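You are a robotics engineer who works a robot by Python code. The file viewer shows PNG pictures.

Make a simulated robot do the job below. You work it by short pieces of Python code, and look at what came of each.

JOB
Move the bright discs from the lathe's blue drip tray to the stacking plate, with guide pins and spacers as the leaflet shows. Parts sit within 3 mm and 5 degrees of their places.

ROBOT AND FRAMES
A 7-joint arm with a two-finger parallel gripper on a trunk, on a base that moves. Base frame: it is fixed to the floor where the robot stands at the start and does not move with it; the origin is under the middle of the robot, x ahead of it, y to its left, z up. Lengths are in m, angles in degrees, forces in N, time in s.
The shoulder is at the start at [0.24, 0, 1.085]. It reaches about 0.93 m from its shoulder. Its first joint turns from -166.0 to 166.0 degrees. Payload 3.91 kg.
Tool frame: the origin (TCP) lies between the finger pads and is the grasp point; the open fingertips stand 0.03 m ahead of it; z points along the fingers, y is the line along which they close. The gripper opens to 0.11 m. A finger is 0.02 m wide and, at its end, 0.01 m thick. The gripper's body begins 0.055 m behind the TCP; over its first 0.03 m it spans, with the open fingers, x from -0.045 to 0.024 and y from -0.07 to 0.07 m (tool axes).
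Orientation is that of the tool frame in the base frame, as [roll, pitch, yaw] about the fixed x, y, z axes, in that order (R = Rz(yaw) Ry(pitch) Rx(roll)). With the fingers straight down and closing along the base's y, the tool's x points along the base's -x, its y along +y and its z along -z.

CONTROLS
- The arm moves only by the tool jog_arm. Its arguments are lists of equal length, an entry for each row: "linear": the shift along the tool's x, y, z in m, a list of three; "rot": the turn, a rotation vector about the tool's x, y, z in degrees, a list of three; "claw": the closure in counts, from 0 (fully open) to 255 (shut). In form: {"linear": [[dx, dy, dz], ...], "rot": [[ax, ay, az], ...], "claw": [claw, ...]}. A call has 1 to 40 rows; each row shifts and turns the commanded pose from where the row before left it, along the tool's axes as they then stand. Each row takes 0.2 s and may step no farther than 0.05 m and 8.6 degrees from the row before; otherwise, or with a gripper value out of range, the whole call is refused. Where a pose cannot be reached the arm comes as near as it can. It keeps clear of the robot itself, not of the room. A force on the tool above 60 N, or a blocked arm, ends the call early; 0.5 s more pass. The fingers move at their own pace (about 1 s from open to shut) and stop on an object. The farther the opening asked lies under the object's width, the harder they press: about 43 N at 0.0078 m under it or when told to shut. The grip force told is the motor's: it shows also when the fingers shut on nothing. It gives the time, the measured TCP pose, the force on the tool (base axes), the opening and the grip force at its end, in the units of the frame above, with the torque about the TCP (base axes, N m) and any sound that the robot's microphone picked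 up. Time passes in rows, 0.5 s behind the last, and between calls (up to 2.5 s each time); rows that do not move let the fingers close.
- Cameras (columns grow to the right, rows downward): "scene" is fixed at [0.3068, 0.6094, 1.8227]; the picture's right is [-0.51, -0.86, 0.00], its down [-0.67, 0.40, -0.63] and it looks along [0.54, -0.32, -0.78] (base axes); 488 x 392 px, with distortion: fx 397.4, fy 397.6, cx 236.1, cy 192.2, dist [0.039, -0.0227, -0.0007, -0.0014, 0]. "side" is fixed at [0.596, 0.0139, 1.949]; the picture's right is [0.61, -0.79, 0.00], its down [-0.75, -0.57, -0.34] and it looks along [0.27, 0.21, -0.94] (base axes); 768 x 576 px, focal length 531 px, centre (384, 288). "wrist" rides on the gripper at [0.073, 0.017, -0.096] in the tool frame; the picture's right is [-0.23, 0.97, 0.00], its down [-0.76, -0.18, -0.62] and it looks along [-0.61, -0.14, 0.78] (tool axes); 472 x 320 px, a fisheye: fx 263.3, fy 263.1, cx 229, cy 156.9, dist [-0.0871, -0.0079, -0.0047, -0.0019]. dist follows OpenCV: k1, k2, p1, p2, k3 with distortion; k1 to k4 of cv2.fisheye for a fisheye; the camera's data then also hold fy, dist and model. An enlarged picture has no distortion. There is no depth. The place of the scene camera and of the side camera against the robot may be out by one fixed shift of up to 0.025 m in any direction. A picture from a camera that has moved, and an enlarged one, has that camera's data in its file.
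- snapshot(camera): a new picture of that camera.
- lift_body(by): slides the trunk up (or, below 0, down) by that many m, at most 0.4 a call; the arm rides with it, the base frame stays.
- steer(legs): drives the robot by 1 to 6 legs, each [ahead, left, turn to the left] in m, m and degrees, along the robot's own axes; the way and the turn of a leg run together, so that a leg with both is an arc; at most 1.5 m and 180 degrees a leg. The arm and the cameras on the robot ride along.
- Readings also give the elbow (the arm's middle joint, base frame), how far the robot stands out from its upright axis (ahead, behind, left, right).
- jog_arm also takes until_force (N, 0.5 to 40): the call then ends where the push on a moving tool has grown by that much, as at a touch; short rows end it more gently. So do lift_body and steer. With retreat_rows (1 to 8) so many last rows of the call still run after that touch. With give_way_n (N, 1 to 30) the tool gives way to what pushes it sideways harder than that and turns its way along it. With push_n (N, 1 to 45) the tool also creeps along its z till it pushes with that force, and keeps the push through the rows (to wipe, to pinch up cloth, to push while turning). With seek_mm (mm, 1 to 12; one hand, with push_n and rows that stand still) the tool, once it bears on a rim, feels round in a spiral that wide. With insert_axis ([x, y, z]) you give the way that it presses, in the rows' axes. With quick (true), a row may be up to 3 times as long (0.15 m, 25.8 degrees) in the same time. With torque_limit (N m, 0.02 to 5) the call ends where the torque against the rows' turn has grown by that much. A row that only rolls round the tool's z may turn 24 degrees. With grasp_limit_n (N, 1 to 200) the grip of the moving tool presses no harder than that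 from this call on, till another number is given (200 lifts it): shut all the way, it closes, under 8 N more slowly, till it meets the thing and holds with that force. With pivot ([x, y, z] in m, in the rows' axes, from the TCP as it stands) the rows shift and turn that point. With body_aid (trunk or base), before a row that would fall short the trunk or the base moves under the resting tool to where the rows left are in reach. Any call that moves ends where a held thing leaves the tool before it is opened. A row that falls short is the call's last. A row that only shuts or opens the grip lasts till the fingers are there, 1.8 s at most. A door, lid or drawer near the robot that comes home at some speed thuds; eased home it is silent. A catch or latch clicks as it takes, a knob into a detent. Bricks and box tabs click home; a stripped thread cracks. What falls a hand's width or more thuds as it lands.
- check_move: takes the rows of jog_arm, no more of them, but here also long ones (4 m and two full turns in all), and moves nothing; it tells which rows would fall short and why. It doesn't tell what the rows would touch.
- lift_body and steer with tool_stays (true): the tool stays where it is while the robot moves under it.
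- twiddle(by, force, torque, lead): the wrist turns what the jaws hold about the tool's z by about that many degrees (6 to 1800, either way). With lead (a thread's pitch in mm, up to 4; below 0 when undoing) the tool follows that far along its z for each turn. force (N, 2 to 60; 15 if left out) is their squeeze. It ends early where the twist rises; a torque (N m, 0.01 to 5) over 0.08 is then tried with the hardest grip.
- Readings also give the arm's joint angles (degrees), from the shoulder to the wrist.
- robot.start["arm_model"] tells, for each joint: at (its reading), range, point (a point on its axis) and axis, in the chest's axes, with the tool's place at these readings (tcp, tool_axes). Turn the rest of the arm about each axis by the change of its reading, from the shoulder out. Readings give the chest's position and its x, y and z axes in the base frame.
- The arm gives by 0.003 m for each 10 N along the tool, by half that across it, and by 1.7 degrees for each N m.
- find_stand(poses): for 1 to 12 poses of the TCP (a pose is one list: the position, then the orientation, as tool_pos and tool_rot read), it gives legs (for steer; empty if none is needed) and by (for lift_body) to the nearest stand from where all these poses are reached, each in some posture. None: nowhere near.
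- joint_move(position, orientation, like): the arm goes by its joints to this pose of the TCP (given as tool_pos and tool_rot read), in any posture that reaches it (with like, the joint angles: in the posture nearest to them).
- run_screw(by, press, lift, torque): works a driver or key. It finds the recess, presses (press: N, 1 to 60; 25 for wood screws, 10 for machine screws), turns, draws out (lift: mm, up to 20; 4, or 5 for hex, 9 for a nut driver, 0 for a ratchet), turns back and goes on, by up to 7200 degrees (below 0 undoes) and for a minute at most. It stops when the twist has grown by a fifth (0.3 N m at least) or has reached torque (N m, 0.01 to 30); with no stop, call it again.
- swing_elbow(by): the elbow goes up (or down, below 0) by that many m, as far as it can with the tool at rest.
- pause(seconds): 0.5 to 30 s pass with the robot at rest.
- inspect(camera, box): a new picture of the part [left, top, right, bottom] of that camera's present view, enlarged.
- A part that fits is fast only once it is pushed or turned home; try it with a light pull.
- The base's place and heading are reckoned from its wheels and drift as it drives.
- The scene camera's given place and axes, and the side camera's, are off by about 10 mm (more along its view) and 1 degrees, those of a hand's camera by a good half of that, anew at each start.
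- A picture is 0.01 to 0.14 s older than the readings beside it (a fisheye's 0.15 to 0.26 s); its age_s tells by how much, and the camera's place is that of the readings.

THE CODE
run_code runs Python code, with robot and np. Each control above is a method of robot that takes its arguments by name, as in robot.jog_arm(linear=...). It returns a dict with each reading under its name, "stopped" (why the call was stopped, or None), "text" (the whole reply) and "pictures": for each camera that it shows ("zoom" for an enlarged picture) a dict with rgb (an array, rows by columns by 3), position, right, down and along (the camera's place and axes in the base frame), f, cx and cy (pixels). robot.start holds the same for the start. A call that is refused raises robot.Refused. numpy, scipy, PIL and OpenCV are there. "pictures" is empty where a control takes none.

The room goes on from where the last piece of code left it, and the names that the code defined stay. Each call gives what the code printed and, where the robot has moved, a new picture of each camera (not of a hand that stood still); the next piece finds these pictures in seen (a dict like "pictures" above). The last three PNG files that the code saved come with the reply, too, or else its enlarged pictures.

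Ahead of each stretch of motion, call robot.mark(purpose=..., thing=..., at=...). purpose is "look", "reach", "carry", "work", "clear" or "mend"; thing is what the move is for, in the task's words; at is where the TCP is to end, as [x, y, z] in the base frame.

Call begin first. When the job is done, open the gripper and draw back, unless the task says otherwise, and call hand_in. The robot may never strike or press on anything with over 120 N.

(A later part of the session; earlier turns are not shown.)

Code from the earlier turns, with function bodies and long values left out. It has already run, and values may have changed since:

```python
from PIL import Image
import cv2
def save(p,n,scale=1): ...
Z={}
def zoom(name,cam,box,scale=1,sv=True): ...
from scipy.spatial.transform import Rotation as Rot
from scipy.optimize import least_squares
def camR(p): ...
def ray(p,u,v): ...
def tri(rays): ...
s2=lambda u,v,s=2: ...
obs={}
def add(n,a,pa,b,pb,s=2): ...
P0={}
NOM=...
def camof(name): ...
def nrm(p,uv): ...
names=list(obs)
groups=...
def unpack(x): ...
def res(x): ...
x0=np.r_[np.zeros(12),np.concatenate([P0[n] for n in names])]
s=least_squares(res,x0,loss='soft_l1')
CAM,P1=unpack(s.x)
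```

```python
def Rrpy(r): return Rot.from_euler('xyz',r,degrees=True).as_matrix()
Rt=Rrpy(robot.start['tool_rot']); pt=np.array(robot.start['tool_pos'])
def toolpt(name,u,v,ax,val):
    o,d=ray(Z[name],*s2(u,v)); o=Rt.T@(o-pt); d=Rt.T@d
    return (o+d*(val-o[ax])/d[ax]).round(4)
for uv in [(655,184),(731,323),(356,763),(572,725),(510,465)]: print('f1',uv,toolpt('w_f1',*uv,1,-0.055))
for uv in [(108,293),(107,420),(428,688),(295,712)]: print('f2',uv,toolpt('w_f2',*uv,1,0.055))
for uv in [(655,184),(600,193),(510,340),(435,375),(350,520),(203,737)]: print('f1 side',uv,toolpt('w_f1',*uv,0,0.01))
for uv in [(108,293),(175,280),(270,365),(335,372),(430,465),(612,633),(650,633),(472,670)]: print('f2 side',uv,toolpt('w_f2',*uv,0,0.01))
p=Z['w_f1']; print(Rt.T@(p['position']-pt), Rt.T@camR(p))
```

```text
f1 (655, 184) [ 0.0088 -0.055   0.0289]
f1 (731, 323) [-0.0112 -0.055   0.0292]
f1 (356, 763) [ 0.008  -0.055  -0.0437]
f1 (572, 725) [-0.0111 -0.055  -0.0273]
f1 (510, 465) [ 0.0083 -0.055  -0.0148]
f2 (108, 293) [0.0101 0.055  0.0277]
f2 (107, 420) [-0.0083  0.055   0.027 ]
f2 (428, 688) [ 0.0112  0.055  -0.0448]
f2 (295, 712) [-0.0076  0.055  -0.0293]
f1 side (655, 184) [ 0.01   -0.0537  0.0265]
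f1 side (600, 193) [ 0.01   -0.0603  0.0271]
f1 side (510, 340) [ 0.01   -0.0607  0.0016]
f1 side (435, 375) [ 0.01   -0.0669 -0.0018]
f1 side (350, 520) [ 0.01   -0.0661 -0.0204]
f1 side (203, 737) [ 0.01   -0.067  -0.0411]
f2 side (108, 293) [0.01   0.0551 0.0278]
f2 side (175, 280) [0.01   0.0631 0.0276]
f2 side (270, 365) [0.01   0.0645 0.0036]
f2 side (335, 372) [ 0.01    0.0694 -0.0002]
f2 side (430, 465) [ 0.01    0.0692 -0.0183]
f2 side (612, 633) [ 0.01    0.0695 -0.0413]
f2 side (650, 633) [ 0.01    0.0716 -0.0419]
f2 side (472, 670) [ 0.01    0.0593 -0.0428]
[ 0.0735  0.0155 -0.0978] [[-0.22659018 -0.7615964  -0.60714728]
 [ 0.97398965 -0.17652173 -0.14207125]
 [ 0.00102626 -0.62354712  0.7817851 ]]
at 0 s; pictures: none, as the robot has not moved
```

```python
from scipy.ndimage import map_coordinates, gaussian_filter, gaussian_filter1d
FULL={'side':(531.2,384,288,768,576),'scene':(397.4,236.1,192.2,488,392)}
def proj(pic,cam,X):
    q=(np.atleast_2d(X)-cam['pos'])@cam['R']
    return np.c_[q[:,0]/q[:,2]*pic['f']+pic['cx']-.5,q[:,1]/q[:,2]*pic['f']+pic['cy']-.5]
def fixzoom(c,X,k=6.0):
    f,cx,cy,W,H=FULL[c]; q=(np.array(X)-CAM[c]['pos'])@CAM[c]['R']; a,b=q[:2]/q[2]
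    if c=='scene':
        r2=a*a+b*b; s=1+0.039*r2-0.0227*r2*r2; a*=s;b*=s
    u,v=a*f+cx,b*f+cy; w,h=W/k/2,H/k/2
    u=np.clip(u,w,W-w); v=np.clip(v,h,H-h)
    return robot.inspect(camera=c,box=[int(round(u-w)),int(round(v-h)),int(round(u+w)),int(round(v+h))])['pictures']['zoom']
def chan(pic,mode):
    a=pic['rgb'].astype(float)
    if mode=='gray': return a.mean(2)
    if mode=='blue': return a[...,2]-a[...,0]
    if mode=='red': return a[...,0]
    if mode=='gold': return a[...,0]-a[...,2]
def fitcirc(pic,cam,c0,r0,kind='up',band=0.002,mode='gray',angs=None,it=3,fixr=None,sm=0.7):
    img=gaussian_filter(chan(pic,mode),sm); c=np.array(c0,float); r=r0
    th=np.radians(np.arange(0,360,3) if angs is None else angs)
    for k in range(it):
        rr=r+np.linspace(-band,band,61)
        X=c+np.stack([np.outer(np.cos(th),rr),np.outer(np.sin(th),rr),np.zeros((len(th),61))],-1)
        uv=proj(pic,cam,X.reshape(-1,3)); pr=map_coordinates(img,[uv[:,1],uv[:,0]],order=3,mode='nearest').reshape(len(th),61)
        if kind=='ring':
            w=np.clip(pr-(pr.max(1,keepdims=True)*.4+pr.min(1,keepdims=True)*.6),0,None); re=(w*rr).sum(1)/(w.sum(1)+1e-9)
        else:
            g=np.gradient(pr,axis=1); g=g if kind=='up' else (-g if kind=='down' else abs(g))
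            g=gaussian_filter1d(g,1.5,axis=1); i=np.clip(g.argmax(1),1,59); n=np.arange(len(th))
            den=g[n,i-1]-2*g[n,i]+g[n,i+1]; d=np.clip(0.5*(g[n,i-1]-g[n,i+1])/np.where(abs(den)<1e-9,1,den),-1,1)
            re=rr[i]+d*(rr[1]-rr[0])
        E=c[:2]+np.c_[np.cos(th),np.sin(th)]*re[:,None]
        s=least_squares(lambda x:(np.linalg.norm(E-x[:2],axis=1)-(fixr or x[2]))*1000,[c[0],c[1],r],loss='cauchy',f_scale=0.12,x_scale=0.001)
        c[:2]=s.x[:2]; r=fixr or s.x[2]; band=max(band*0.6,0.0009)
    return c,r,np.median(abs(s.fun))
def mark_pic(pic,cam,circs,col=(0,255,0),scale=1):
    im=cv2.resize(pic['rgb'],None,fx=scale,fy=scale,interpolation=cv2.INTER_CUBIC).copy()
    th=np.radians(np.arange(0,360,12))
    for c,r in circs:
        for u,v in proj(pic,cam,np.array(c)+np.c_[np.cos(th),np.sin(th),0*th]*r):
            u,v=int(round((u+.5)*scale-.5)),int(round((v+.5)*scale-.5))
            if 0<=u<im.shape[1] and 0<=v<im.shape[0]: im[v,u]=col
    return im
PIC={}
for g in 'ABC':
    cen=np.mean([P1[g+'1'],P1[g+'2'],P1[g+'3']],0)
    for c in CAM: PIC[g,c]=fixzoom(c,cen)
for n in ['S0','S1','S2','S3','S4']+[f'D{i}' for i in range(8)]+['R0','R1']:
    for c in CAM: PIC[n,c]=fixzoom(c,P1[n])
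for c in CAM: PIC['P',c]=fixzoom(c,P1['P11']-[0,0,0.03])
def circum(a,b,c):
    A=2*np.array([b[:2]-a[:2],c[:2]-a[:2]]); y=np.array([b[:2]@b[:2]-a[:2]@a[:2],c[:2]@c[:2]-a[:2]@a[:2]]); x=np.linalg.solve(A,y); return np.r_[x,a[2]],np.linalg.norm(x-a[:2])
M={}
for g,rr in zip('ABC',[.029,.024,.019]):
    cen,R=circum(P1[g+'1'],P1[g+'2'],P1[g+'3']); P1[g+'0']=cen
    for c in CAM:
        M[g+'0',c]=fitcirc(PIC[g,c],CAM[c],cen,rr,'ring',0.0025,it=2)
        for i in '123': M[g+i,c]=fitcirc(PIC[g,c],CAM[c],P1[g+i],0.0054,'up',0.001)
for k,v in M.items(): print(k,v[0].round(5),round(v[1]*2000,2),round(v[2],3))
save(PIC['P','side'],'a.png');save(PIC['D5','side'],'b.png');save(PIC['D5','scene'],'c.png',2)
```

```text
('A0', 'scene') [0.78215 0.35463 0.90177] 54.42 0.017
('A1', 'scene') [0.79793 0.385   0.90177] 10.11 0.024
('A2', 'scene') [0.81226 0.33874 0.90177] 10.11 0.02
('A3', 'scene') [0.74937 0.34454 0.90175] 10.09 0.018
('A0', 'side') [0.78209 0.3548  0.90177] 54.39 0.021
('A1', 'side') [0.79799 0.3849  0.90177] 10.26 0.023
('A2', 'side') [0.8123  0.33871 0.90177] 10.26 0.024
('A3', 'side') [0.74936 0.34464 0.90175] 10.28 0.023
('B0', 'scene') [0.81721 0.24175 0.90177] 45.22 0.019
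('B1', 'scene') [0.83069 0.26783 0.90177] 10.05 0.016
('B2', 'scene') [0.84292 0.22821 0.90176] 10.06 0.02
('B3', 'scene') [0.78911 0.23315 0.90177] 10.05 0.031
('B0', 'side') [0.81703 0.24207 0.90177] 45.24 0.015
('B1', 'side') [0.83062 0.2679  0.90177] 10.29 0.03
('B2', 'side') [0.84288 0.22831 0.90176] 10.27 0.029
('B3', 'side') [0.78895 0.23337 0.90177] 10.27 0.021
('C0', 'scene') [0.84922 0.13832 0.90177] 35.72 0.015
('C1', 'scene') [0.86039 0.16006 0.90177] 10.04 0.02
('C2', 'scene') [0.87058 0.1271  0.90177] 10.12 0.022
('C3', 'scene') [0.8258  0.1312  0.90178] 10.07 0.018
('C0', 'side') [0.84908 0.13867 0.90177] 35.75 0.017
('C1', 'side') [0.86034 0.16019 0.90177] 10.31 0.029
('C2', 'side') [0.87058 0.12722 0.90177] 10.31 0.025
('C3', 'side') [0.82567 0.13142 0.90178] 10.3 0.022
at 0 s; pictures: a.png, b.png, c.png
```

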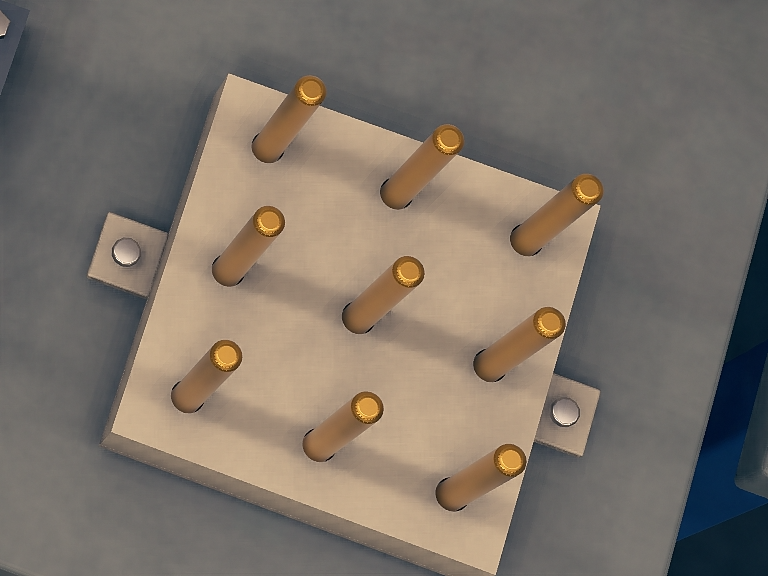

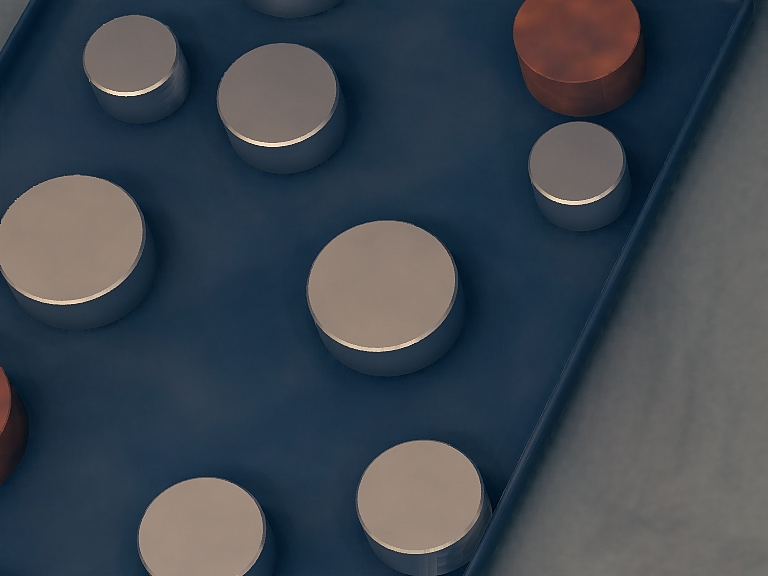

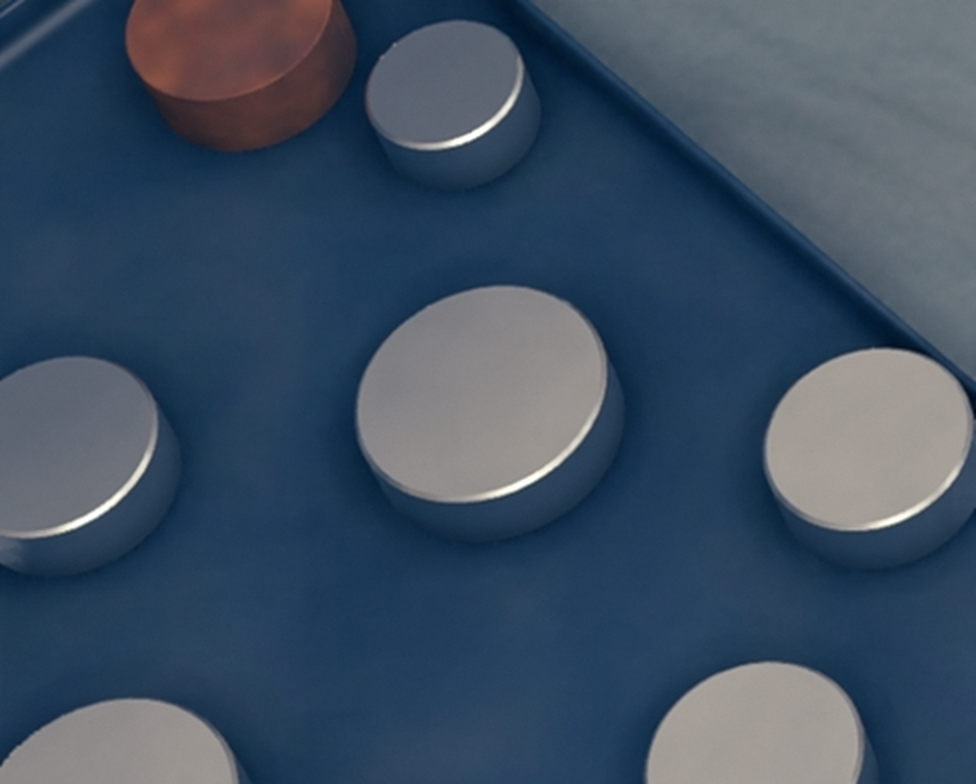

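```python
DD={'D0':58,'D1':38,'D2':48,'D3':38,'D4':58,'D5':58,'D6':48,'D7':48}
SD={'S0':48,'S1':58,'S2':38,'S3':48,'S4':58}
def az(c,X): 
    d=np.array(X)-CAM[c]['pos']; return np.degrees(np.arctan2(d[1],d[0]))
tiles=[]
def crop(pic,cam,X,circs,half=110,scale=2):
    im=mark_pic(pic,cam,circs,scale=scale); u,v=((proj(pic,cam,X)[0]+.5)*scale).astype(int)
    im=np.pad(im,((half*scale,)*2,(half*scale,)*2,(0,0))); return im[v:v+2*half*scale,u:u+2*half*scale]
for n,d in DD.items():
    for c in CAM:
        X=P1[n].copy(); X[2]=0.8997
        M[n,c]=fitcirc(PIC[n,c],CAM[c],X,d/2000*0.985,'down',0.0025,mode='red',it=3)
        print(n,c,M[n,c][0].round(5),round(M[n,c][1]*2000,2),round(M[n,c][2],3))
for n,d in SD.items():
    for c in CAM:
        a=az(c,P1[n])
        M[n,c]=fitcirc(PIC[n,c],CAM[c],P1[n],d/2000*0.985,'down',0.002,mode='blue',angs=a+np.arange(-88,89,2))
        b=fitcirc(PIC[n,c],CAM[c],P1[n]-[0,0,0.004],d/2000*0.985,'down',0.002,mode='blue',angs=a+180+np.arange(-88,89,2))
        print(n,c,M[n,c][0].round(5),round(M[n,c][1]*2000,2),round(M[n,c][2],3),'| bottom',b[0].round(5),round(b[1]*2000,2),round(b[2],3))
t=[crop(PIC['P',c],CAM[c],P1[n],[(P1[n],0.003),(P1[n]-[0,0,.002],0.005)],22,8) for c in CAM for n in ['P00','P11','P22']]
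Image.fromarray(np.vstack([np.hstack(t[:3]),np.hstack(t[3:])])).save('a.png')
t=[crop(PIC[n,c],CAM[c],P1[n],[M[n,c][:2]],100,2) for c in CAM for n in ['D0','D7','S1']]
Image.fromarray(np.vstack([np.hstack(t[:3]),np.hstack(t[3:])])).save('b.png')
```

```text
D0 scene [1.05651 0.75199 0.8997 ] 56.92 0.076
D0 side [1.05575 0.75198 0.8997 ] 56.72 0.079
D1 scene [0.97616 0.75953 0.8997 ] 37.4 0.052
D1 side [0.97532 0.75973 0.8997 ] 37.06 0.09
D2 scene [0.99799 0.70242 0.8997 ] 47.21 0.049
D2 side [0.99704 0.70267 0.8997 ] 47.02 0.057
D3 scene [1.045  0.591  0.8997] 37.5 0.05
D3 side [1.0443  0.59166 0.8997 ] 37.17 0.056
D4 scene [0.90193 0.72096 0.8997 ] 56.92 0.061
D4 side [0.90105 0.7213  0.8997 ] 56.65 0.095
D5 scene [0.95925 0.61393 0.8997 ] 57.01 0.05
D5 side [0.95846 0.61451 0.8997 ] 56.78 0.074
D6 scene [0.84057 0.59603 0.8997 ] 47.17 0.065
D6 side [0.83969 0.59691 0.8997 ] 46.91 0.088
D7 scene [0.90123 0.54289 0.8997 ] 47.17 0.047
D7 side [0.90035 0.54404 0.8997 ] 46.95 0.075
S0 scene [0.93386 0.36974 0.89751] 46.92 0.018 | bottom [0.93406 0.36965 0.89351] 46.38 0.047
S0 side [0.93383 0.3696  0.89751] 47.06 0.022 | bottom [0.93395 0.36981 0.89351] 46.71 0.038
S1 scene [0.95777 0.29265 0.89751] 56.69 0.026 | bottom [0.95806 0.29257 0.89351] 56.3 0.067
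S1 side [0.9577  0.29259 0.89751] 56.96 0.02 | bottom [0.95785 0.29281 0.89351] 56.55 0.054
S2 scene [0.98158 0.21574 0.89751] 37.03 0.019 | bottom [0.98177 0.21561 0.89351] 36.53 0.034
S2 side [0.98167 0.21562 0.89751] 37.25 0.019 | bottom [0.98177 0.21571 0.89351] 36.85 0.043
S3 scene [1.00698 0.14829 0.8975 ] 46.82 0.028 | bottom [1.00712 0.14824 0.8935 ] 46.38 0.053
S3 side [1.00698 0.14825 0.8975 ] 47.18 0.02 | bottom [1.00716 0.14837 0.8935 ] 46.73 0.038
S4 scene [1.02947 0.06131 0.89753] 56.68 0.028 | bottom [1.02959 0.06134 0.89353] 56.07 0.057
S4 side [1.02951 0.06142 0.89753] 56.99 0.018 | bottom [1.02972 0.06147 0.89353] 56.69 0.046
at 0 s; pictures: a.png, b.png
```

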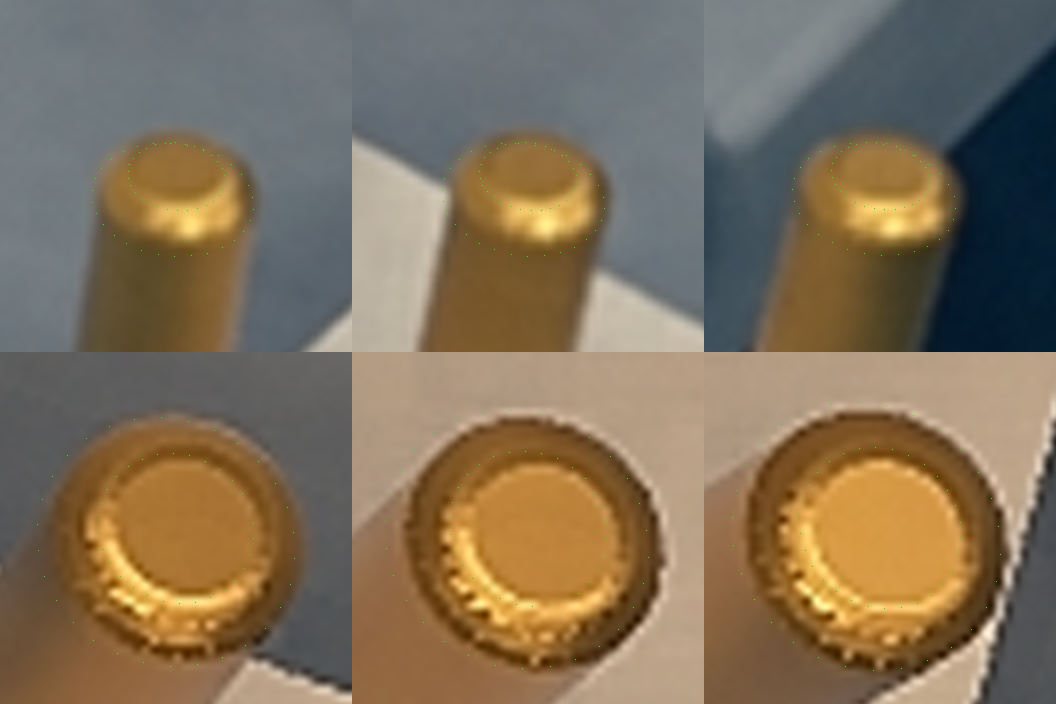

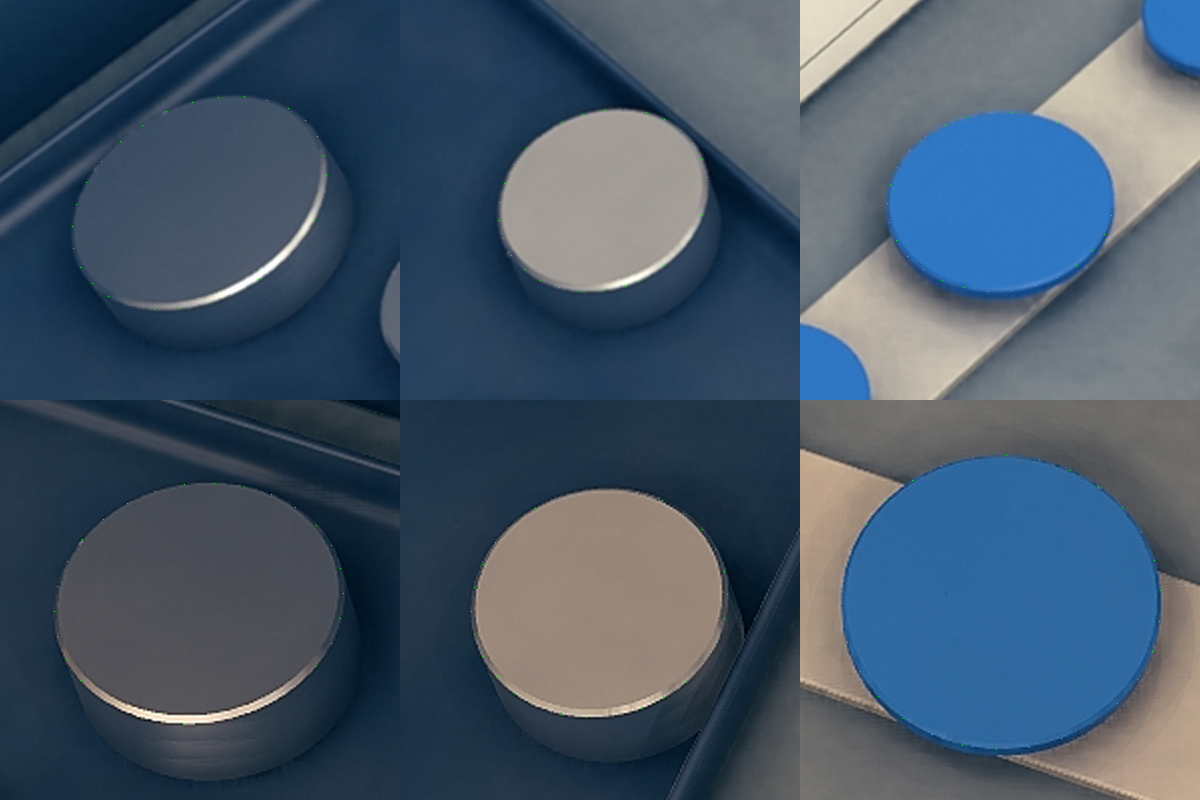

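```python
PN=[f'P{i}{j}' for i in range(3) for j in range(3)]
for n in PN:
    for c in CAM:
        a=az(c,P1[n])
        M[n,c]=fitcirc(PIC['P',c],CAM[c],P1[n]-[0,0,.0015],0.0047,'abs',0.0009,mode='gold',angs=a+np.arange(-95,96,3),it=3,fixr=0.0047 if c=='scene' else None)
        print(n,c,M[n,c][0].round(5),round(M[n,c][1]*2000,2),round(M[n,c][2],3))
OB={}
for (n,c),v in M.items():
    q=(v[0]-CAM[c]['pos'])@CAM[c]['R']; OB[n,c]=(q[:2]/q[2], v[1]/q[2])
names=sorted({n for n,c in OB})
groups={'plate':[n for n in names if n[0] in 'ABC'],'pin':PN,'sp':list(SD),'disc':list(DD)}
def res(x):
    C,P=unpack(x); r=[]
    for (n,c),(uv,rad) in OB.items():
        q=C[c]['R'].T@(P[n]-C[c]['pos']); sg={'P':2e-4,'D':1.2e-4}.get(n[0],7e-5)
        r+=list((q[:2]/q[2]-uv)/sg)
        if n in DD or (n in SD and c=='side'): r.append((rad*q[2]-{**DD,**SD}[n]/2000)/0.0001)
    for g,l in groups.items():
        z=np.array([P[n][2] for n in l]); r+=list((z-z.mean())/0.0001)
    r+=list(x[0:3]/0.015)+list(x[6:9]/0.015)+list(x[3:6]/0.014)+list(x[9:12]/0.014)
    return np.array(r)
x0=np.r_[np.concatenate([np.r_[CAM[c]['pos']-NOM[c]['pos'],Rot.from_matrix(CAM[c]['R']@NOM[c]['R'].T).as_rotvec()] for c in ['scene','side']]),np.concatenate([M[n,'side'][0] for n in names])]
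s=least_squares(res,x0,x_scale=0.001); CAM1=CAM; CAM,W=unpack(s.x)
print(s.cost,len(s.fun),s.x[:12].round(4))
for n in names: print(n,W[n].round(4))
print([np.linalg.norm(W[a]-W[b]).round(5) for a,b in [('P00','P02'),('P20','P22'),('P00','P20'),('P02','P22'),('A0','B0'),('B0','C0')]])
for g in 'ABC': print(g,[(np.linalg.norm(W[g+i]-W[g+'0']).round(5),np.degrees(np.arctan2(*(W[g+i]-W[g+'0'])[[1,0]])).round(1)) for i in '123'])
print(np.degrees(np.arctan2(*(W['A0']-W['C0'])[[1,0]]))-90)
```

```text
P00 scene [0.92905 0.0039  0.98082] 9.4 0.12
P00 side [0.92917 0.00398 0.98082] 9.68 0.01
P01 scene [ 0.9422  -0.03846  0.98085] 9.4 0.113
P01 side [ 0.9423  -0.03837  0.98085] 9.69 0.011
P02 scene [ 0.95534 -0.08073  0.98085] 9.4 0.137
P02 side [ 0.9554  -0.08071  0.98085] 9.69 0.022
P10 scene [ 0.88655 -0.00915  0.98086] 9.4 0.137
P10 side [ 0.88746 -0.00862  0.98086] 8.11 0.059
P11 scene [ 0.90003 -0.05161  0.98084] 9.4 0.109
P11 side [ 0.90035 -0.05093  0.98084] 8.26 0.031
P12 scene [ 0.91317 -0.09389  0.98086] 9.4 0.087
P12 side [ 0.91334 -0.09328  0.98086] 8.36 0.062
P20 scene [ 0.84434 -0.02224  0.98086] 9.4 0.107
P20 side [ 0.84514 -0.02169  0.98086] 8.03 0.068
P21 scene [ 0.85778 -0.0647   0.98085] 9.4 0.078
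P21 side [ 0.85821 -0.06408  0.98085] 8.16 0.05
P22 scene [ 0.87107 -0.10716  0.98086] 9.4 0.102
P22 side [ 0.87113 -0.10643  0.98086] 8.3 0.051
21.445780834956004 203 [-0.0032  0.0074  0.007   0.0242 -0.016  -0.007   0.0032 -0.0074 -0.007
 -0.0003  0.0086  0.0072]
A0 [0.7929 0.3595 0.8833]
A1 [0.8091 0.3904 0.8832]
A2 [0.8238 0.3432 0.8832]
A3 [0.7595 0.3492 0.8832]
B0 [0.8286 0.2445 0.8833]
B1 [0.8425 0.271  0.8833]
B2 [0.855  0.2306 0.8833]
B3 [0.7999 0.2356 0.8833]
C0 [0.8612 0.139  0.8833]
C1 [0.8728 0.1611 0.8833]
C2 [0.8832 0.1275 0.8832]
C3 [0.8374 0.1317 0.8833]
D0 [1.072  0.7652 0.884 ]
D1 [0.9898 0.7728 0.884 ]
D2 [1.012  0.7146 0.884 ]
D3 [1.06   0.6011 0.884 ]
D4 [0.914  0.7333 0.8839]
D5 [0.9724 0.6243 0.8839]
D6 [0.8512 0.6059 0.8839]
D7 [0.9131 0.5519 0.884 ]
P00 [0.9426 0.0015 0.9638]
P01 [ 0.956  -0.0416  0.9638]
P02 [ 0.9693 -0.0847  0.9638]
P10 [ 0.8996 -0.0115  0.9638]
P11 [ 0.913  -0.0546  0.9638]
P12 [ 0.9262 -0.0977  0.9638]
P20 [ 0.8565 -0.0248  0.9638]
P21 [ 0.8699 -0.068   0.9638]
P22 [ 0.8832 -0.1111  0.9638]
S0 [0.948  0.375  0.8791]
S1 [0.9723 0.2964 0.8791]
S2 [0.9967 0.2178 0.879 ]
S3 [1.0225 0.1491 0.8791]
S4 [1.0454 0.0605 0.8791]
[np.float64(0.09031), np.float64(0.0903), np.float64(0.09004), np.float64(0.09007), np.float64(0.12045), np.float64(0.11038)]
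A [(np.float64(0.0349), np.float64(62.3)), (np.float64(0.03488), np.float64(-27.8)), (np.float64(0.03501), np.float64(-162.8))]
B [(np.float64(0.02989), np.float64(62.3)), (np.float64(0.02983), np.float64(-27.8)), (np.float64(0.02999), np.float64(-162.8))]
C [(np.float64(0.02486), np.float64(62.4)), (np.float64(0.0248), np.float64(-27.8)), (np.float64(0.02498), np.float64(-162.9))]
17.21924230953249
at 0 s; pictures: none, as the robot has not moved
```

```python
_chan=chan
def chan(pic,mode):
    if mode=='b': return pic['rgb'][...,2].astype(float)
    return _chan(pic,mode)
for n in PN:
    c='side'; a=az(c,W[n])
    v=fitcirc(PIC['P',c],CAM[c],W[n],0.0049,'up',0.0009,mode='b',angs=a+np.arange(-95,96,3),it=3)
    q=(v[0]-CAM[c]['pos'])@CAM[c]['R']; OB[n,c]=(q[:2]/q[2], v[1]/q[2]); print(n,v[0].round(5),round(v[1]*2000,2),round(v[2],3))
x0=s.x; s=least_squares(res,x0,x_scale=0.001); CAM,W=unpack(s.x); print(s.cost,s.x[:12].round(4))
print([np.linalg.norm(W[a]-W[b]).round(5) for a,b in [('P00','P02'),('P20','P22'),('P00','P20'),('P02','P22'),('A0','B0'),('B0','C0')]])
def rayW(pic,c,u,v,s=1):
    d=CAM[c]['R']@np.array([((u+.5)/s-pic['cx'])/pic['f'],((v+.5)/s-pic['cy'])/pic['f'],1]); return CAM[c]['pos'],d/np.linalg.norm(d)
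for n,o in obs.items():
    if n not in W:
        x,e=tri([rayW(Z[a],camof(a),*uv) for a,uv in o]); W[n]=x; 
for n in W: print(n,W[n].round(4))
zoom('sd_leaf','side',[360,45,670,285],sv=False); zoom('sc_leaf','scene',[120,20,300,210],sv=False)
for n,a,b in [('TL',(97,28),(81,172)),('TR',(727,208),(325,20)),('BL',(33,397),(202,381)),('BR',(533,560),(399,212))]:
    x,e=tri([rayW(Z['sd_leaf'],'side',*a),rayW(Z['sc_leaf'],'scene',*b)]); W['leaf'+n]=x; print(n,x.round(3),np.round(e,4))
zoom('sd_back','side',[160,30,400,170]); zoom('sc_back','scene',[0,150,160,290],2)
```

```text
P00 [0.94235 0.00137 0.9638 ] 9.79 0.027
P01 [ 0.95577 -0.04179  0.9638 ] 9.66 0.034
P02 [ 0.96921 -0.08495  0.9638 ] 9.73 0.044
P10 [ 0.89939 -0.01192  0.96381] 9.93 0.016
P11 [ 0.91273 -0.05506  0.96382] 9.95 0.023
P12 [ 0.92611 -0.09821  0.96382] 9.92 0.022
P20 [ 0.85622 -0.02526  0.9638 ] 9.9 0.023
P21 [ 0.86955 -0.06842  0.96381] 9.93 0.018
P22 [ 0.88294 -0.11157  0.96382] 9.89 0.021
13.36365833497376 [-0.0046  0.0081  0.0059  0.0227 -0.0159 -0.0077  0.0046 -0.0081 -0.0059
 -0.001   0.0116  0.0074]
[np.float64(0.09051), np.float64(0.09057), np.float64(0.09035), np.float64(0.09032), np.float64(0.12057), np.float64(0.1105)]
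A0 [0.7913 0.3585 0.8825]
A1 [0.8075 0.3894 0.8824]
A2 [0.8221 0.3422 0.8824]
A3 [0.7578 0.3481 0.8824]
B0 [0.827  0.2433 0.8825]
B1 [0.8409 0.2698 0.8824]
B2 [0.8534 0.2294 0.8824]
B3 [0.7983 0.2345 0.8824]
C0 [0.8597 0.1378 0.8825]
C1 [0.8712 0.1598 0.8824]
C2 [0.8816 0.1262 0.8824]
C3 [0.8358 0.1304 0.8824]
D0 [1.0701 0.7638 0.8833]
D1 [0.988  0.7715 0.8833]
D2 [1.0102 0.7133 0.8833]
D3 [1.0582 0.5998 0.8833]
D4 [0.9122 0.7321 0.8833]
D5 [0.9706 0.6231 0.8832]
D6 [0.8495 0.6049 0.8833]
D7 [0.9113 0.5508 0.8833]
P00 [0.9413 0.     0.9626]
P01 [ 0.9547 -0.0432  0.9626]
P02 [ 0.9682 -0.0864  0.9626]
P10 [ 0.8982 -0.0133  0.9626]
P11 [ 0.9117 -0.0565  0.9626]
P12 [ 0.9251 -0.0997  0.9626]
P20 [ 0.855  -0.0266  0.9626]
P21 [ 0.8685 -0.0699  0.9626]
P22 [ 0.8819 -0.1131  0.9626]
S0 [0.9463 0.3739 0.8784]
S1 [0.9707 0.2952 0.8784]
S2 [0.9951 0.2166 0.8783]
S3 [1.0209 0.1478 0.8783]
S4 [1.0438 0.0591 0.8784]
pc1 [0.8262 0.4379 0.88  ]
pc2 [0.9332 0.0926 0.8812]
pc3 [0.81   0.0531 0.8794]
pc4 [0.7016 0.3989 0.8808]
bc1 [0.9542 0.0249 0.8904]
bc2 [ 0.9933 -0.0997  0.8899]
bc3 [ 0.869  -0.1389  0.8886]
bc4 [ 0.8297 -0.014   0.8895]
sc1 [0.956  0.4142 0.8638]
sc4 [0.9151 0.4007 0.8639]
R0 [1.1047 0.6388 0.8852]
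R1 [0.8259 0.72   0.8854]
TL [1.177 0.436 1.163] [0.0002 0.0002]
TR [ 1.324 -0.022  1.162] [0.0026 0.0026]
BL [1.017 0.383 0.863] [0.0002 0.0002]
BR [ 1.164 -0.075  0.864] [0.0009 0.0009]
at 0 s; pictures: sd_back.png, sc_back.png
```

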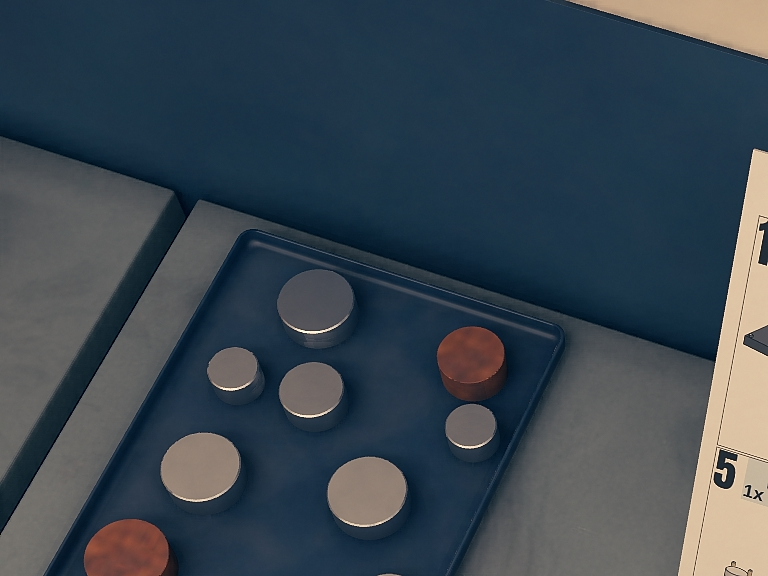

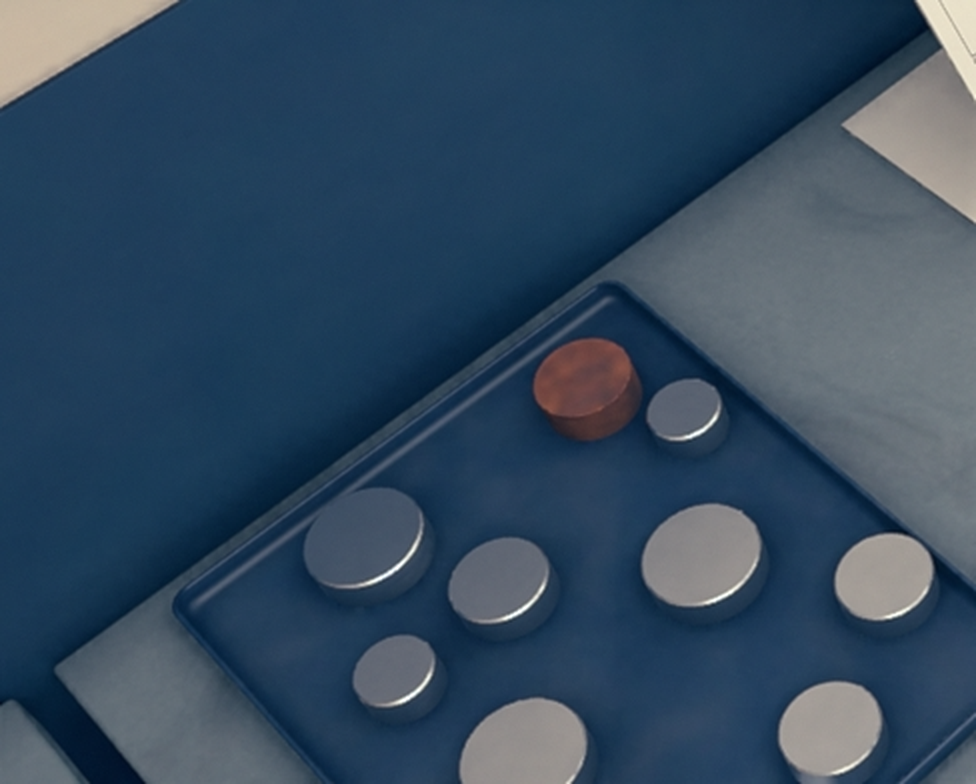

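```python
_res=res
def res(x):
    C,P=unpack(x)
    return np.r_[_res(x),[(np.linalg.norm(P[a]-P[b])-d)/0.00002 for a,b,d in [('P00','P02',.09),('P20','P22',.09),('P00','P20',.09),('P02','P22',.09),('A0','B0',.12),('B0','C0',.11)]]]
s=least_squares(res,s.x,x_scale=0.001); CAM,W2=unpack(s.x); print(s.cost,s.x[:12].round(4)); xBA=s.x
W=W2
for n,o in obs.items():
    if n not in W: W[n]=tri([rayW(Z[a],camof(a),*uv) for a,uv in o])[0]
for n,a,b in [('TL',(97,28),(81,172)),('TR',(727,208),(325,20)),('BL',(33,397),(202,381)),('BR',(533,560),(399,212))]:
    W['leaf'+n]=tri([rayW(Z['sd_leaf'],'side',*a),rayW(Z['sc_leaf'],'scene',*b)])[0]
TH=np.arctan2(*(W['A0']-W['C0'])[[1,0]])-np.pi/2
RT=Rot.from_euler('z',TH).as_matrix()
def T(x): return (np.array(x)@RT)
print(np.degrees(TH))
for n in W: print(n,T(W[n]).round(4))
def onz(pic,c,u,v,z,s=1):
    o,d=rayW(pic,c,u,v,s); return o+d*(z-o[2])/d[2]
# wall band line
def plane(pic,c,a,b,s=1):
    o,d1=rayW(pic,c,*a,s);o,d2=rayW(pic,c,*b,s); return o,np.cross(d1,d2)
o,nn=plane(Z['sd_back'],'side',(560,0),(767,62))
for uv in [(0,108),(180,0)]:
    o2,d=rayW(Z['sc_back'],'scene',*uv,2); print('wall',T(o2+d*((o-o2)@nn)/(d@nn)).round(3))
x,e=tri([rayW(Z['sd_back'],'side',199,200),rayW(Z['sc_back'],'scene',55,667,2)]); print('table back corner',T(x).round(4),e)
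S=robot.start['pictures']['side']
for uv in [(104,272),(549,441)]: print('front',T(onz(S,'side',*uv,x[2])).round(3))
for a,b in [((325,21),(73,265)),((660,126),(378,40)),((459,549),(681,303)),((98,415),(368,595))]:
    x,e=tri([rayW(Z['sd_tray'],'side',*a),rayW(Z['sc_tray'],'scene',*b,1.6)]); print('tray',T(x).round(4),e)
```

```text
23.808494988002526 [-0.0033  0.0069  0.0072  0.024  -0.0153 -0.0073  0.0033 -0.0069 -0.0072
  0.0001  0.0104  0.0073]
17.20378597297202
A0 [0.8615 0.1095 0.8861]
A1 [0.886  0.1342 0.886 ]
A2 [0.886  0.0849 0.8861]
A3 [0.8266 0.1095 0.8861]
B0 [ 0.8615 -0.0105  0.8862]
B1 [0.8825 0.0106 0.8861]
B2 [ 0.8825 -0.0316  0.8861]
B3 [ 0.8316 -0.0105  0.8861]
C0 [ 0.8615 -0.1205  0.8862]
C1 [ 0.8789 -0.103   0.8861]
C2 [ 0.8789 -0.1381  0.886 ]
C3 [ 0.8366 -0.1206  0.8861]
D0 [1.2467 0.4135 0.8868]
D1 [1.1707 0.445  0.8868]
D2 [1.1747 0.383  0.8868]
D3 [1.1869 0.2608 0.8868]
D4 [1.0869 0.4298 0.8868]
D5 [1.1104 0.3087 0.8868]
D6 [0.9896 0.327  0.8868]
D7 [1.0326 0.2573 0.8868]
P00 [ 0.8985 -0.2757  0.966 ]
P01 [ 0.8985 -0.3207  0.966 ]
P02 [ 0.8986 -0.3657  0.966 ]
P10 [ 0.8535 -0.2757  0.966 ]
P11 [ 0.8536 -0.3207  0.966 ]
P12 [ 0.8536 -0.3657  0.966 ]
P20 [ 0.8085 -0.2757  0.966 ]
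P21 [ 0.8085 -0.3207  0.966 ]
P22 [ 0.8086 -0.3657  0.966 ]
S0 [1.0136 0.0786 0.8819]
S1 [ 1.0136 -0.0035  0.8819]
S2 [ 1.0136 -0.0855  0.8818]
S3 [ 1.0179 -0.1585  0.8819]
S4 [ 1.0136 -0.2496  0.8819]
pc1 [0.9181 0.1749 0.8836]
pc2 [ 0.9181 -0.1852  0.8848]
pc3 [ 0.7892 -0.1865  0.8831]
pc4 [0.7881 0.1744 0.8844]
bc1 [ 0.9181 -0.2558  0.8939]
bc2 [ 0.9187 -0.3858  0.8933]
bc3 [ 0.7888 -0.3865  0.8922]
bc4 [ 0.7882 -0.2561  0.8932]
sc1 [1.0347 0.1141 0.8675]
sc4 [0.9918 0.1133 0.8675]
R0 [1.2427 0.2842 0.8888]
R1 [1.0011 0.4436 0.8889]
leafTL [1.2514 0.0693 1.1657]
leafTR [ 1.2562 -0.4099  1.1639]
leafBL [1.0838 0.0667 0.8667]
leafBR [ 1.0888 -0.4123  0.8669]
wall [1.331 0.422 1.151]
wall [1.328 0.339 1.153]
table back corner [1.3165 0.5532 0.863 ] [np.float64(0.0002162182789505087), np.float64(0.00021621827895034504)]
front [0.742 0.553 0.863]
front [ 0.742 -0.445  0.863]
tray [1.2946 0.4954 0.877 ] [np.float64(0.0013784094434343625), np.float64(0.0013784094434342053)]
tray [1.2957 0.2326 0.8766] [np.float64(0.0014739202528330094), np.float64(0.0014739202528327522)]
tray [0.9499 0.2322 0.8701] [np.float64(0.00018096570103689525), np.float64(0.00018096570103691062)]
tray [0.9489 0.4953 0.8769] [np.float64(0.0027140630037712637), np.float64(0.002714063003771104)]
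at 0 s; pictures: none, as the robot has not moved
```

```python
for a,b,t in [((649,264),(66,655),[0.009,0.062,-0.028]),((603,343),(130,745),[-0.009,0.062,-0.028])]:
    x,e=tri([rayW(Z['sd_grip'],'side',*a),rayW(Z['sc_grip'],'scene',*b,2)]); print(x.round(4),np.round(e,4),'robot-W',(pt+t-x).round(4))
AM=robot.start['arm_model']; Q0=np.array(AM['at']); RNG=np.array(AM['range']); AP=np.array(AM['point']); AX=np.array(AM['axis']); AX/=np.linalg.norm(AX,axis=1)[:,None]
def fk(q):
    R=np.eye(3); t=np.zeros(3); pts=[]; axs=[]
    for i in range(7):
        pts.append(R@AP[i]+t); axs.append(R@AX[i])
        Ri=Rot.from_rotvec(AX[i]*np.radians(q[i]-Q0[i])).as_matrix()
        t=t+R@(AP[i]-Ri@AP[i]); R=R@Ri
    return R@np.array(AM['tcp'])+t, R@np.array(AM['tool_axes']).T, np.array(pts), np.array(axs)
def ik(p,R,q0,wc=0.002):
    mid=RNG.mean(1); half=(RNG[:,1]-RNG[:,0])/2
    def f(q):
        a,b,_,_=fk(q); return np.r_[(a-p)*10,Rot.from_matrix(b@R.T).as_rotvec()*2,wc*((q-mid)/half)**5*3]
    s=least_squares(f,np.clip(q0,RNG[:,0]+.1,RNG[:,1]-.1),bounds=(RNG[:,0],RNG[:,1]),x_scale=50,max_nfev=80)
    return s.x,np.linalg.norm(s.fun[:3])/10
def Rtool(yaw,lean=0):
    # yaw: heading of the tool's -x; lean: fingers point forward by that much
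    return Rot.from_euler('z',yaw,degrees=True).as_matrix()@Rot.from_euler('y',-lean,degrees=True).as_matrix()@np.diag([-1.,1,-1])
TG=[('P00',.98,0),('P02',.98,0),('P02',1.06,0),('P22',.98,0),('C2',.98,0),('C3',1.08,0),('B3',.98,0),('A3',.98,0),('A3',1.08,0),('A0',.92,0),('S4',.90,0),('S0',.9,0),('D6',.9,0),('D4',.9,0),('D1',.9,0),('D0',.9,0),('D0',.9,10)]
def tryst(sv,su,sz,hd=0,show=True):
    q=Q0.copy(); Rb=Rot.from_euler('z',hd,degrees=True).as_matrix()
    for n,z,lean in TG[::-1]:
        X=T(W[n]); X[2]=z
        p=Rb.T@(X-[sv,su,sz])+[0.1,0,0]
        q,e=ik(p,Rb.T@Rtool(0,lean),q); el=Rb@(fk(q)[2][3]-[0.1,0,0])+[sv,su,sz]
        print(n,z,lean,round(e,4),q.round(0),'margin',np.minimum(q-RNG[:,0],RNG[:,1]-q).min().round(0),'elbow',el.round(2))
tryst(0.58,0.19,1.085); print(); tryst(0.58,0.19,1.15)
```

```text
[0.3592 0.3377 0.9996] [0.0308 0.0308] robot-W [-0.0034  0.0587  0.1398]
[0.336  0.3351 0.993 ] [0.0319 0.0319] robot-W [0.0018 0.0613 0.1464]
D0 0.9 10 0.0 [   8.   93.  -93.   56.  -93.   82. -132.] margin 31.0 elbow [0.94 0.17 1.1 ]
D0 0.9 0 0.0 [   0.   94.  -96.   38.  -83.   89. -143.] margin 26.0 elbow [0.94 0.22 1.11]
D1 0.9 0 0.0 [   9.   96.  -96.   65.  -82.   87. -124.] margin 28.0 elbow [0.94 0.17 1.12]
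D4 0.9 0 0.0 [  19.   97.  -94.   89.  -83.   86. -110.] margin 27.0 elbow [0.93 0.1  1.13]
D6 0.9 0 0.0 [  40.   97.  -91.  118.  -84.   85. -103.] margin 27.0 elbow [ 0.87 -0.02  1.13]
S0 0.9 0 0.0 [  72.   97.  -91.  115.  -84.   86. -137.] margin 27.0 elbow [ 0.73 -0.14  1.13]
S4 0.9 0 0.0188 [  85.   96.  -94.   84.  -90.   85. -172.] margin 0.0 elbow [ 0.65 -0.16  1.12]
A0 0.92 0 0.0 [  88.   98.  -85.  143.  -81.   87. -125.] margin 4.0 elbow [ 0.63 -0.16  1.14]
A3 1.08 0 0.0 [  94.  107.  -56.  137.  -53.   99. -128.] margin 10.0 elbow [ 0.59 -0.15  1.21]
A3 0.98 0 0.0 [  94.  101.  -71.  146.  -68.   91. -126.] margin 1.0 elbow [ 0.59 -0.16  1.17]
B3 0.98 0 0.0 [ 108.  100.  -75.  136.  -73.   93. -151.] margin 11.0 elbow [ 0.5  -0.16  1.15]
C3 1.08 0 0.0 [ 110.  104.  -67.  114.  -67.  104. -170.] margin 2.0 elbow [ 0.49 -0.15  1.18]
C2 0.98 0 0.0 [ 105.   98.  -80.  113.  -79.   96. -171.] margin 1.0 elbow [ 0.52 -0.16  1.14]
P22 0.98 0 0.0429 [ 112.  104.  -91.   97.  -90.   85. -172.] margin 0.0 elbow [ 0.48 -0.15  1.17]
P02 1.06 0 0.0487 [  99.  101.  -78.   82.  -90.   98. -172.] margin 0.0 elbow [ 0.56 -0.16  1.16]
P02 0.98 0 0.041 [ 100.  103.  -91.   87.  -90.   85. -172.] margin 0.0 elbow [ 0.55 -0.16  1.16]
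P00 0.98 0 0.0258 [ 100.   95.  -80.   95.  -90.   99. -172.] margin 0.0 elbow [ 0.55 -0.17  1.12]

D0 0.9 10 0.0 [   8.   88.  -95.   55.  -96.   78. -132.] margin 36.0 elbow [0.94 0.18 1.13]
D0 0.9 0 0.0 [   0.   88.  -96.   37.  -87.   85. -143.] margin 29.0 elbow [0.94 0.22 1.13]
D1 0.9 0 0.0 [   9.   90.  -98.   65.  -86.   83. -124.] margin 32.0 elbow [0.94 0.17 1.15]
D4 0.9 0 0.0 [  19.   92.  -98.   89.  -88.   82. -110.] margin 32.0 elbow [0.93 0.11 1.16]
D6 0.9 0 0.0 [  40.   93.  -99.  117.  -92.   81. -102.] margin 30.0 elbow [ 0.88 -0.01  1.16]
S0 0.9 0 0.0 [  71.   93.  -99.  114.  -91.   81. -137.] margin 31.0 elbow [ 0.73 -0.14  1.16]
S4 0.9 0 0.017 [  84.   95. -103.   83.  -90.   76. -172.] margin 0.0 elbow [ 0.65 -0.16  1.18]
A0 0.92 0 0.0 [  87.   95.  -97.  143.  -93.   82. -124.] margin 4.0 elbow [ 0.63 -0.17  1.18]
A3 1.08 0 0.0 [  94.  103.  -65.  144.  -62.   94. -127.] margin 3.0 elbow [ 0.59 -0.16  1.25]
A3 0.98 0 0.0051 [  92.   92.  -83.  147.  -81.   92. -124.] margin 0.0 elbow [ 0.6  -0.17  1.17]
B3 0.98 0 0.0 [ 108.   97.  -86.  138.  -82.   88. -150.] margin 9.0 elbow [ 0.5  -0.16  1.19]
C3 1.08 0 0.0 [ 111.   99.  -74.  119.  -74.   99. -170.] margin 2.0 elbow [ 0.48 -0.15  1.22]
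C2 0.98 0 0.0 [ 105.   95.  -88.  115.  -85.   90. -170.] margin 2.0 elbow [ 0.52 -0.16  1.18]
P22 0.98 0 0.0366 [ 110.  110. -106.   99.  -90.   69. -172.] margin 0.0 elbow [ 0.5  -0.14  1.27]
P02 1.06 0 0.0424 [ 100.  103.  -89.   86.  -90.   88. -172.] margin 0.0 elbow [ 0.55 -0.16  1.23]
P02 0.98 0 0.036 [  99.  105. -103.   89.  -90.   74. -172.] margin 0.0 elbow [ 0.56 -0.16  1.23]
P00 0.98 0 0.0225 [ 101.   98.  -92.   98.  -90.   86. -172.] margin 0.0 elbow [ 0.54 -0.17  1.2 ]
at 0 s; pictures: none, as the robot has not moved
```

```python
rs=[]
for pic,c,uv,sc,t in [('sd_grip','side',(649,264),1,[0.009,-0.062,-0.028]),('sd_grip','side',(603,343),1,[-0.009,-0.062,-0.028]),('sc_grip','scene',(66,655),2,[0.009,0.062,-0.028]),('sc_grip','scene',(130,745),2,[-0.009,0.062,-0.028])]:
    o,d=rayW(Z[pic],c,*uv,sc); rs.append((o-(pt+t),d))
x,e=tri(rs); SH=-x; print('robot - W',SH.round(4),np.round(e,4))
for n in ['D5','D6','D2','D3']:
    for c in CAM:
        a=az(c,W[n]); best=[]
        v=fitcirc(PIC[n,c],CAM[c],W[n]-[0,0,0.02],DD[n]/2000,'down',0.002,mode='red',angs=a+180+np.arange(-70,71,2),fixr=DD[n]/2000)
        d=(v[0]-W[n])[:2]@np.array([np.cos(np.radians(a)),np.sin(np.radians(a))]); D=W[n]-CAM[c]['pos']
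        print(n,c,'chamfer-to-bottom',(0.02-d*abs(D[2])/np.linalg.norm(D[:2])).round(4),round(v[2],3))
TG=[('P00',.98,-45,0),('P02',.98,-45,0),('P02',1.06,-45,0),('P22',.98,-45,0),('C2',.98,-45,0),('C0',.92,0,0),('C3',1.02,0,0),('B3',.98,0,0),('A3',.98,0,0),('A3',1.06,0,0),('A0',.92,0,0),('A0',.97,0,8),('S4',.91,-30,0),('S0',.91,0,0),('D6',.9,0,0),('D4',.9,0,0),('D1',.9,0,0),('D1',.99,0,0),('D0',.9,0,8),('D0',.97,0,8)]
def tryst(sv,su,sz,hd=0):
    q=Q0.copy(); Rb=Rot.from_euler('z',hd,degrees=True).as_matrix()
    for n,z,yaw,lean in TG[::-1]:
        X=T(W[n]); X[2]=z+SH[2]
        p=Rb.T@(X-[sv,su,sz])+[0.1,0,0]
        q,e=ik(p,Rb.T@Rtool(yaw,lean),q); el=Rb@(fk(q)[2][3]-[0.1,0,0])+[sv,su,sz]
        print(n,z,lean,round(e,4),q.round(0),'margin',np.minimum(q-RNG[:,0],RNG[:,1]-q).min().round(0),'elbow',el.round(2))
tryst(0.59,0.13,1.085,-17.2)
```

```text
robot - W [-0.0154 -0.0017  0.0003] [0.0021 0.0022 0.0005 0.0004]
D5 scene chamfer-to-bottom 0.0179 0.053
D5 side chamfer-to-bottom 0.0179 0.036
D6 scene chamfer-to-bottom 0.0176 0.058
D6 side chamfer-to-bottom 0.0179 0.038
D2 scene chamfer-to-bottom 0.0178 0.054
D2 side chamfer-to-bottom 0.018 0.046
D3 scene chamfer-to-bottom 0.018 0.068
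D3 side chamfer-to-bottom 0.0177 0.033
D0 0.97 8 0.0 [ -20.   99.  -92.   44.  -88.   89. -134.] margin 25.0 elbow [0.94 0.18 1.14]
D0 0.9 8 0.0 [ -18.   93.  -94.   46.  -91.   84. -132.] margin 31.0 elbow [0.95 0.17 1.1 ]
D1 0.99 0 0.0 [ -18.  103.  -94.   56.  -77.   94. -124.] margin 21.0 elbow [0.94 0.17 1.16]
D1 0.9 0 0.0 [ -16.   96.  -97.   59.  -82.   87. -122.] margin 28.0 elbow [0.95 0.16 1.12]
D4 0.9 0 0.0 [  -6.   97.  -95.   84.  -83.   86. -107.] margin 27.0 elbow [0.95 0.1  1.12]
D6 0.9 0 0.0 [ 14.  97. -92. 115. -84.  85. -97.] margin 27.0 elbow [ 0.91 -0.03  1.13]
S0 0.91 0 0.0 [  49.   98.  -90.  119.  -83.   86. -128.] margin 26.0 elbow [ 0.76 -0.18  1.13]
S4 0.91 0 0.0 [  68.   97.  -92.   87.  -83.   88. -149.] margin 23.0 elbow [ 0.65 -0.22  1.12]
A0 0.97 8 0.0064 [  62.   95.  -71.  147.  -77.   94. -111.] margin 0.0 elbow [ 0.69 -0.21  1.13]
A0 0.92 0 0.0 [  61.   98.  -84.  146.  -80.   86. -112.] margin 1.0 elbow [ 0.7  -0.21  1.14]
A3 1.06 0 0.0 [  66.  106.  -55.  143.  -53.   96. -114.] margin 4.0 elbow [ 0.66 -0.2   1.2 ]
A3 0.98 0 0.0076 [  63.   98.  -69.  147.  -66.   95. -111.] margin 0.0 elbow [ 0.68 -0.21  1.15]
B3 0.98 0 0.0 [  87.  100.  -73.  143.  -70.   92. -139.] margin 4.0 elbow [ 0.54 -0.22  1.16]
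C3 1.02 0 0.0 [  94.  101.  -71.  128.  -70.   98. -160.] margin 12.0 elbow [ 0.49 -0.21  1.16]
C0 0.92 0 0.0 [  91.   96.  -86.  129.  -83.   89. -158.] margin 14.0 elbow [ 0.51 -0.22  1.13]
C2 0.98 0 0.0 [  89.  102.  -80.  123.  -74.   91. -117.] margin 22.0 elbow [ 0.53 -0.22  1.17]
P22 0.98 0 0.0 [  96.  101.  -86.   92.  -79.   94. -155.] margin 17.0 elbow [ 0.48 -0.21  1.16]
P02 1.06 0 0.0 [  81.  107.  -84.   76.  -75.  100. -155.] margin 15.0 elbow [ 0.58 -0.21  1.19]
P02 0.98 0 0.0 [  82.  101.  -88.   81.  -79.   94. -153.] margin 19.0 elbow [ 0.57 -0.22  1.16]
P00 0.98 0 0.0 [  86.  102.  -85.   99.  -77.   92. -138.] margin 22.0 elbow [ 0.54 -0.22  1.16]
at 0 s; pictures: none, as the robot has not moved
```

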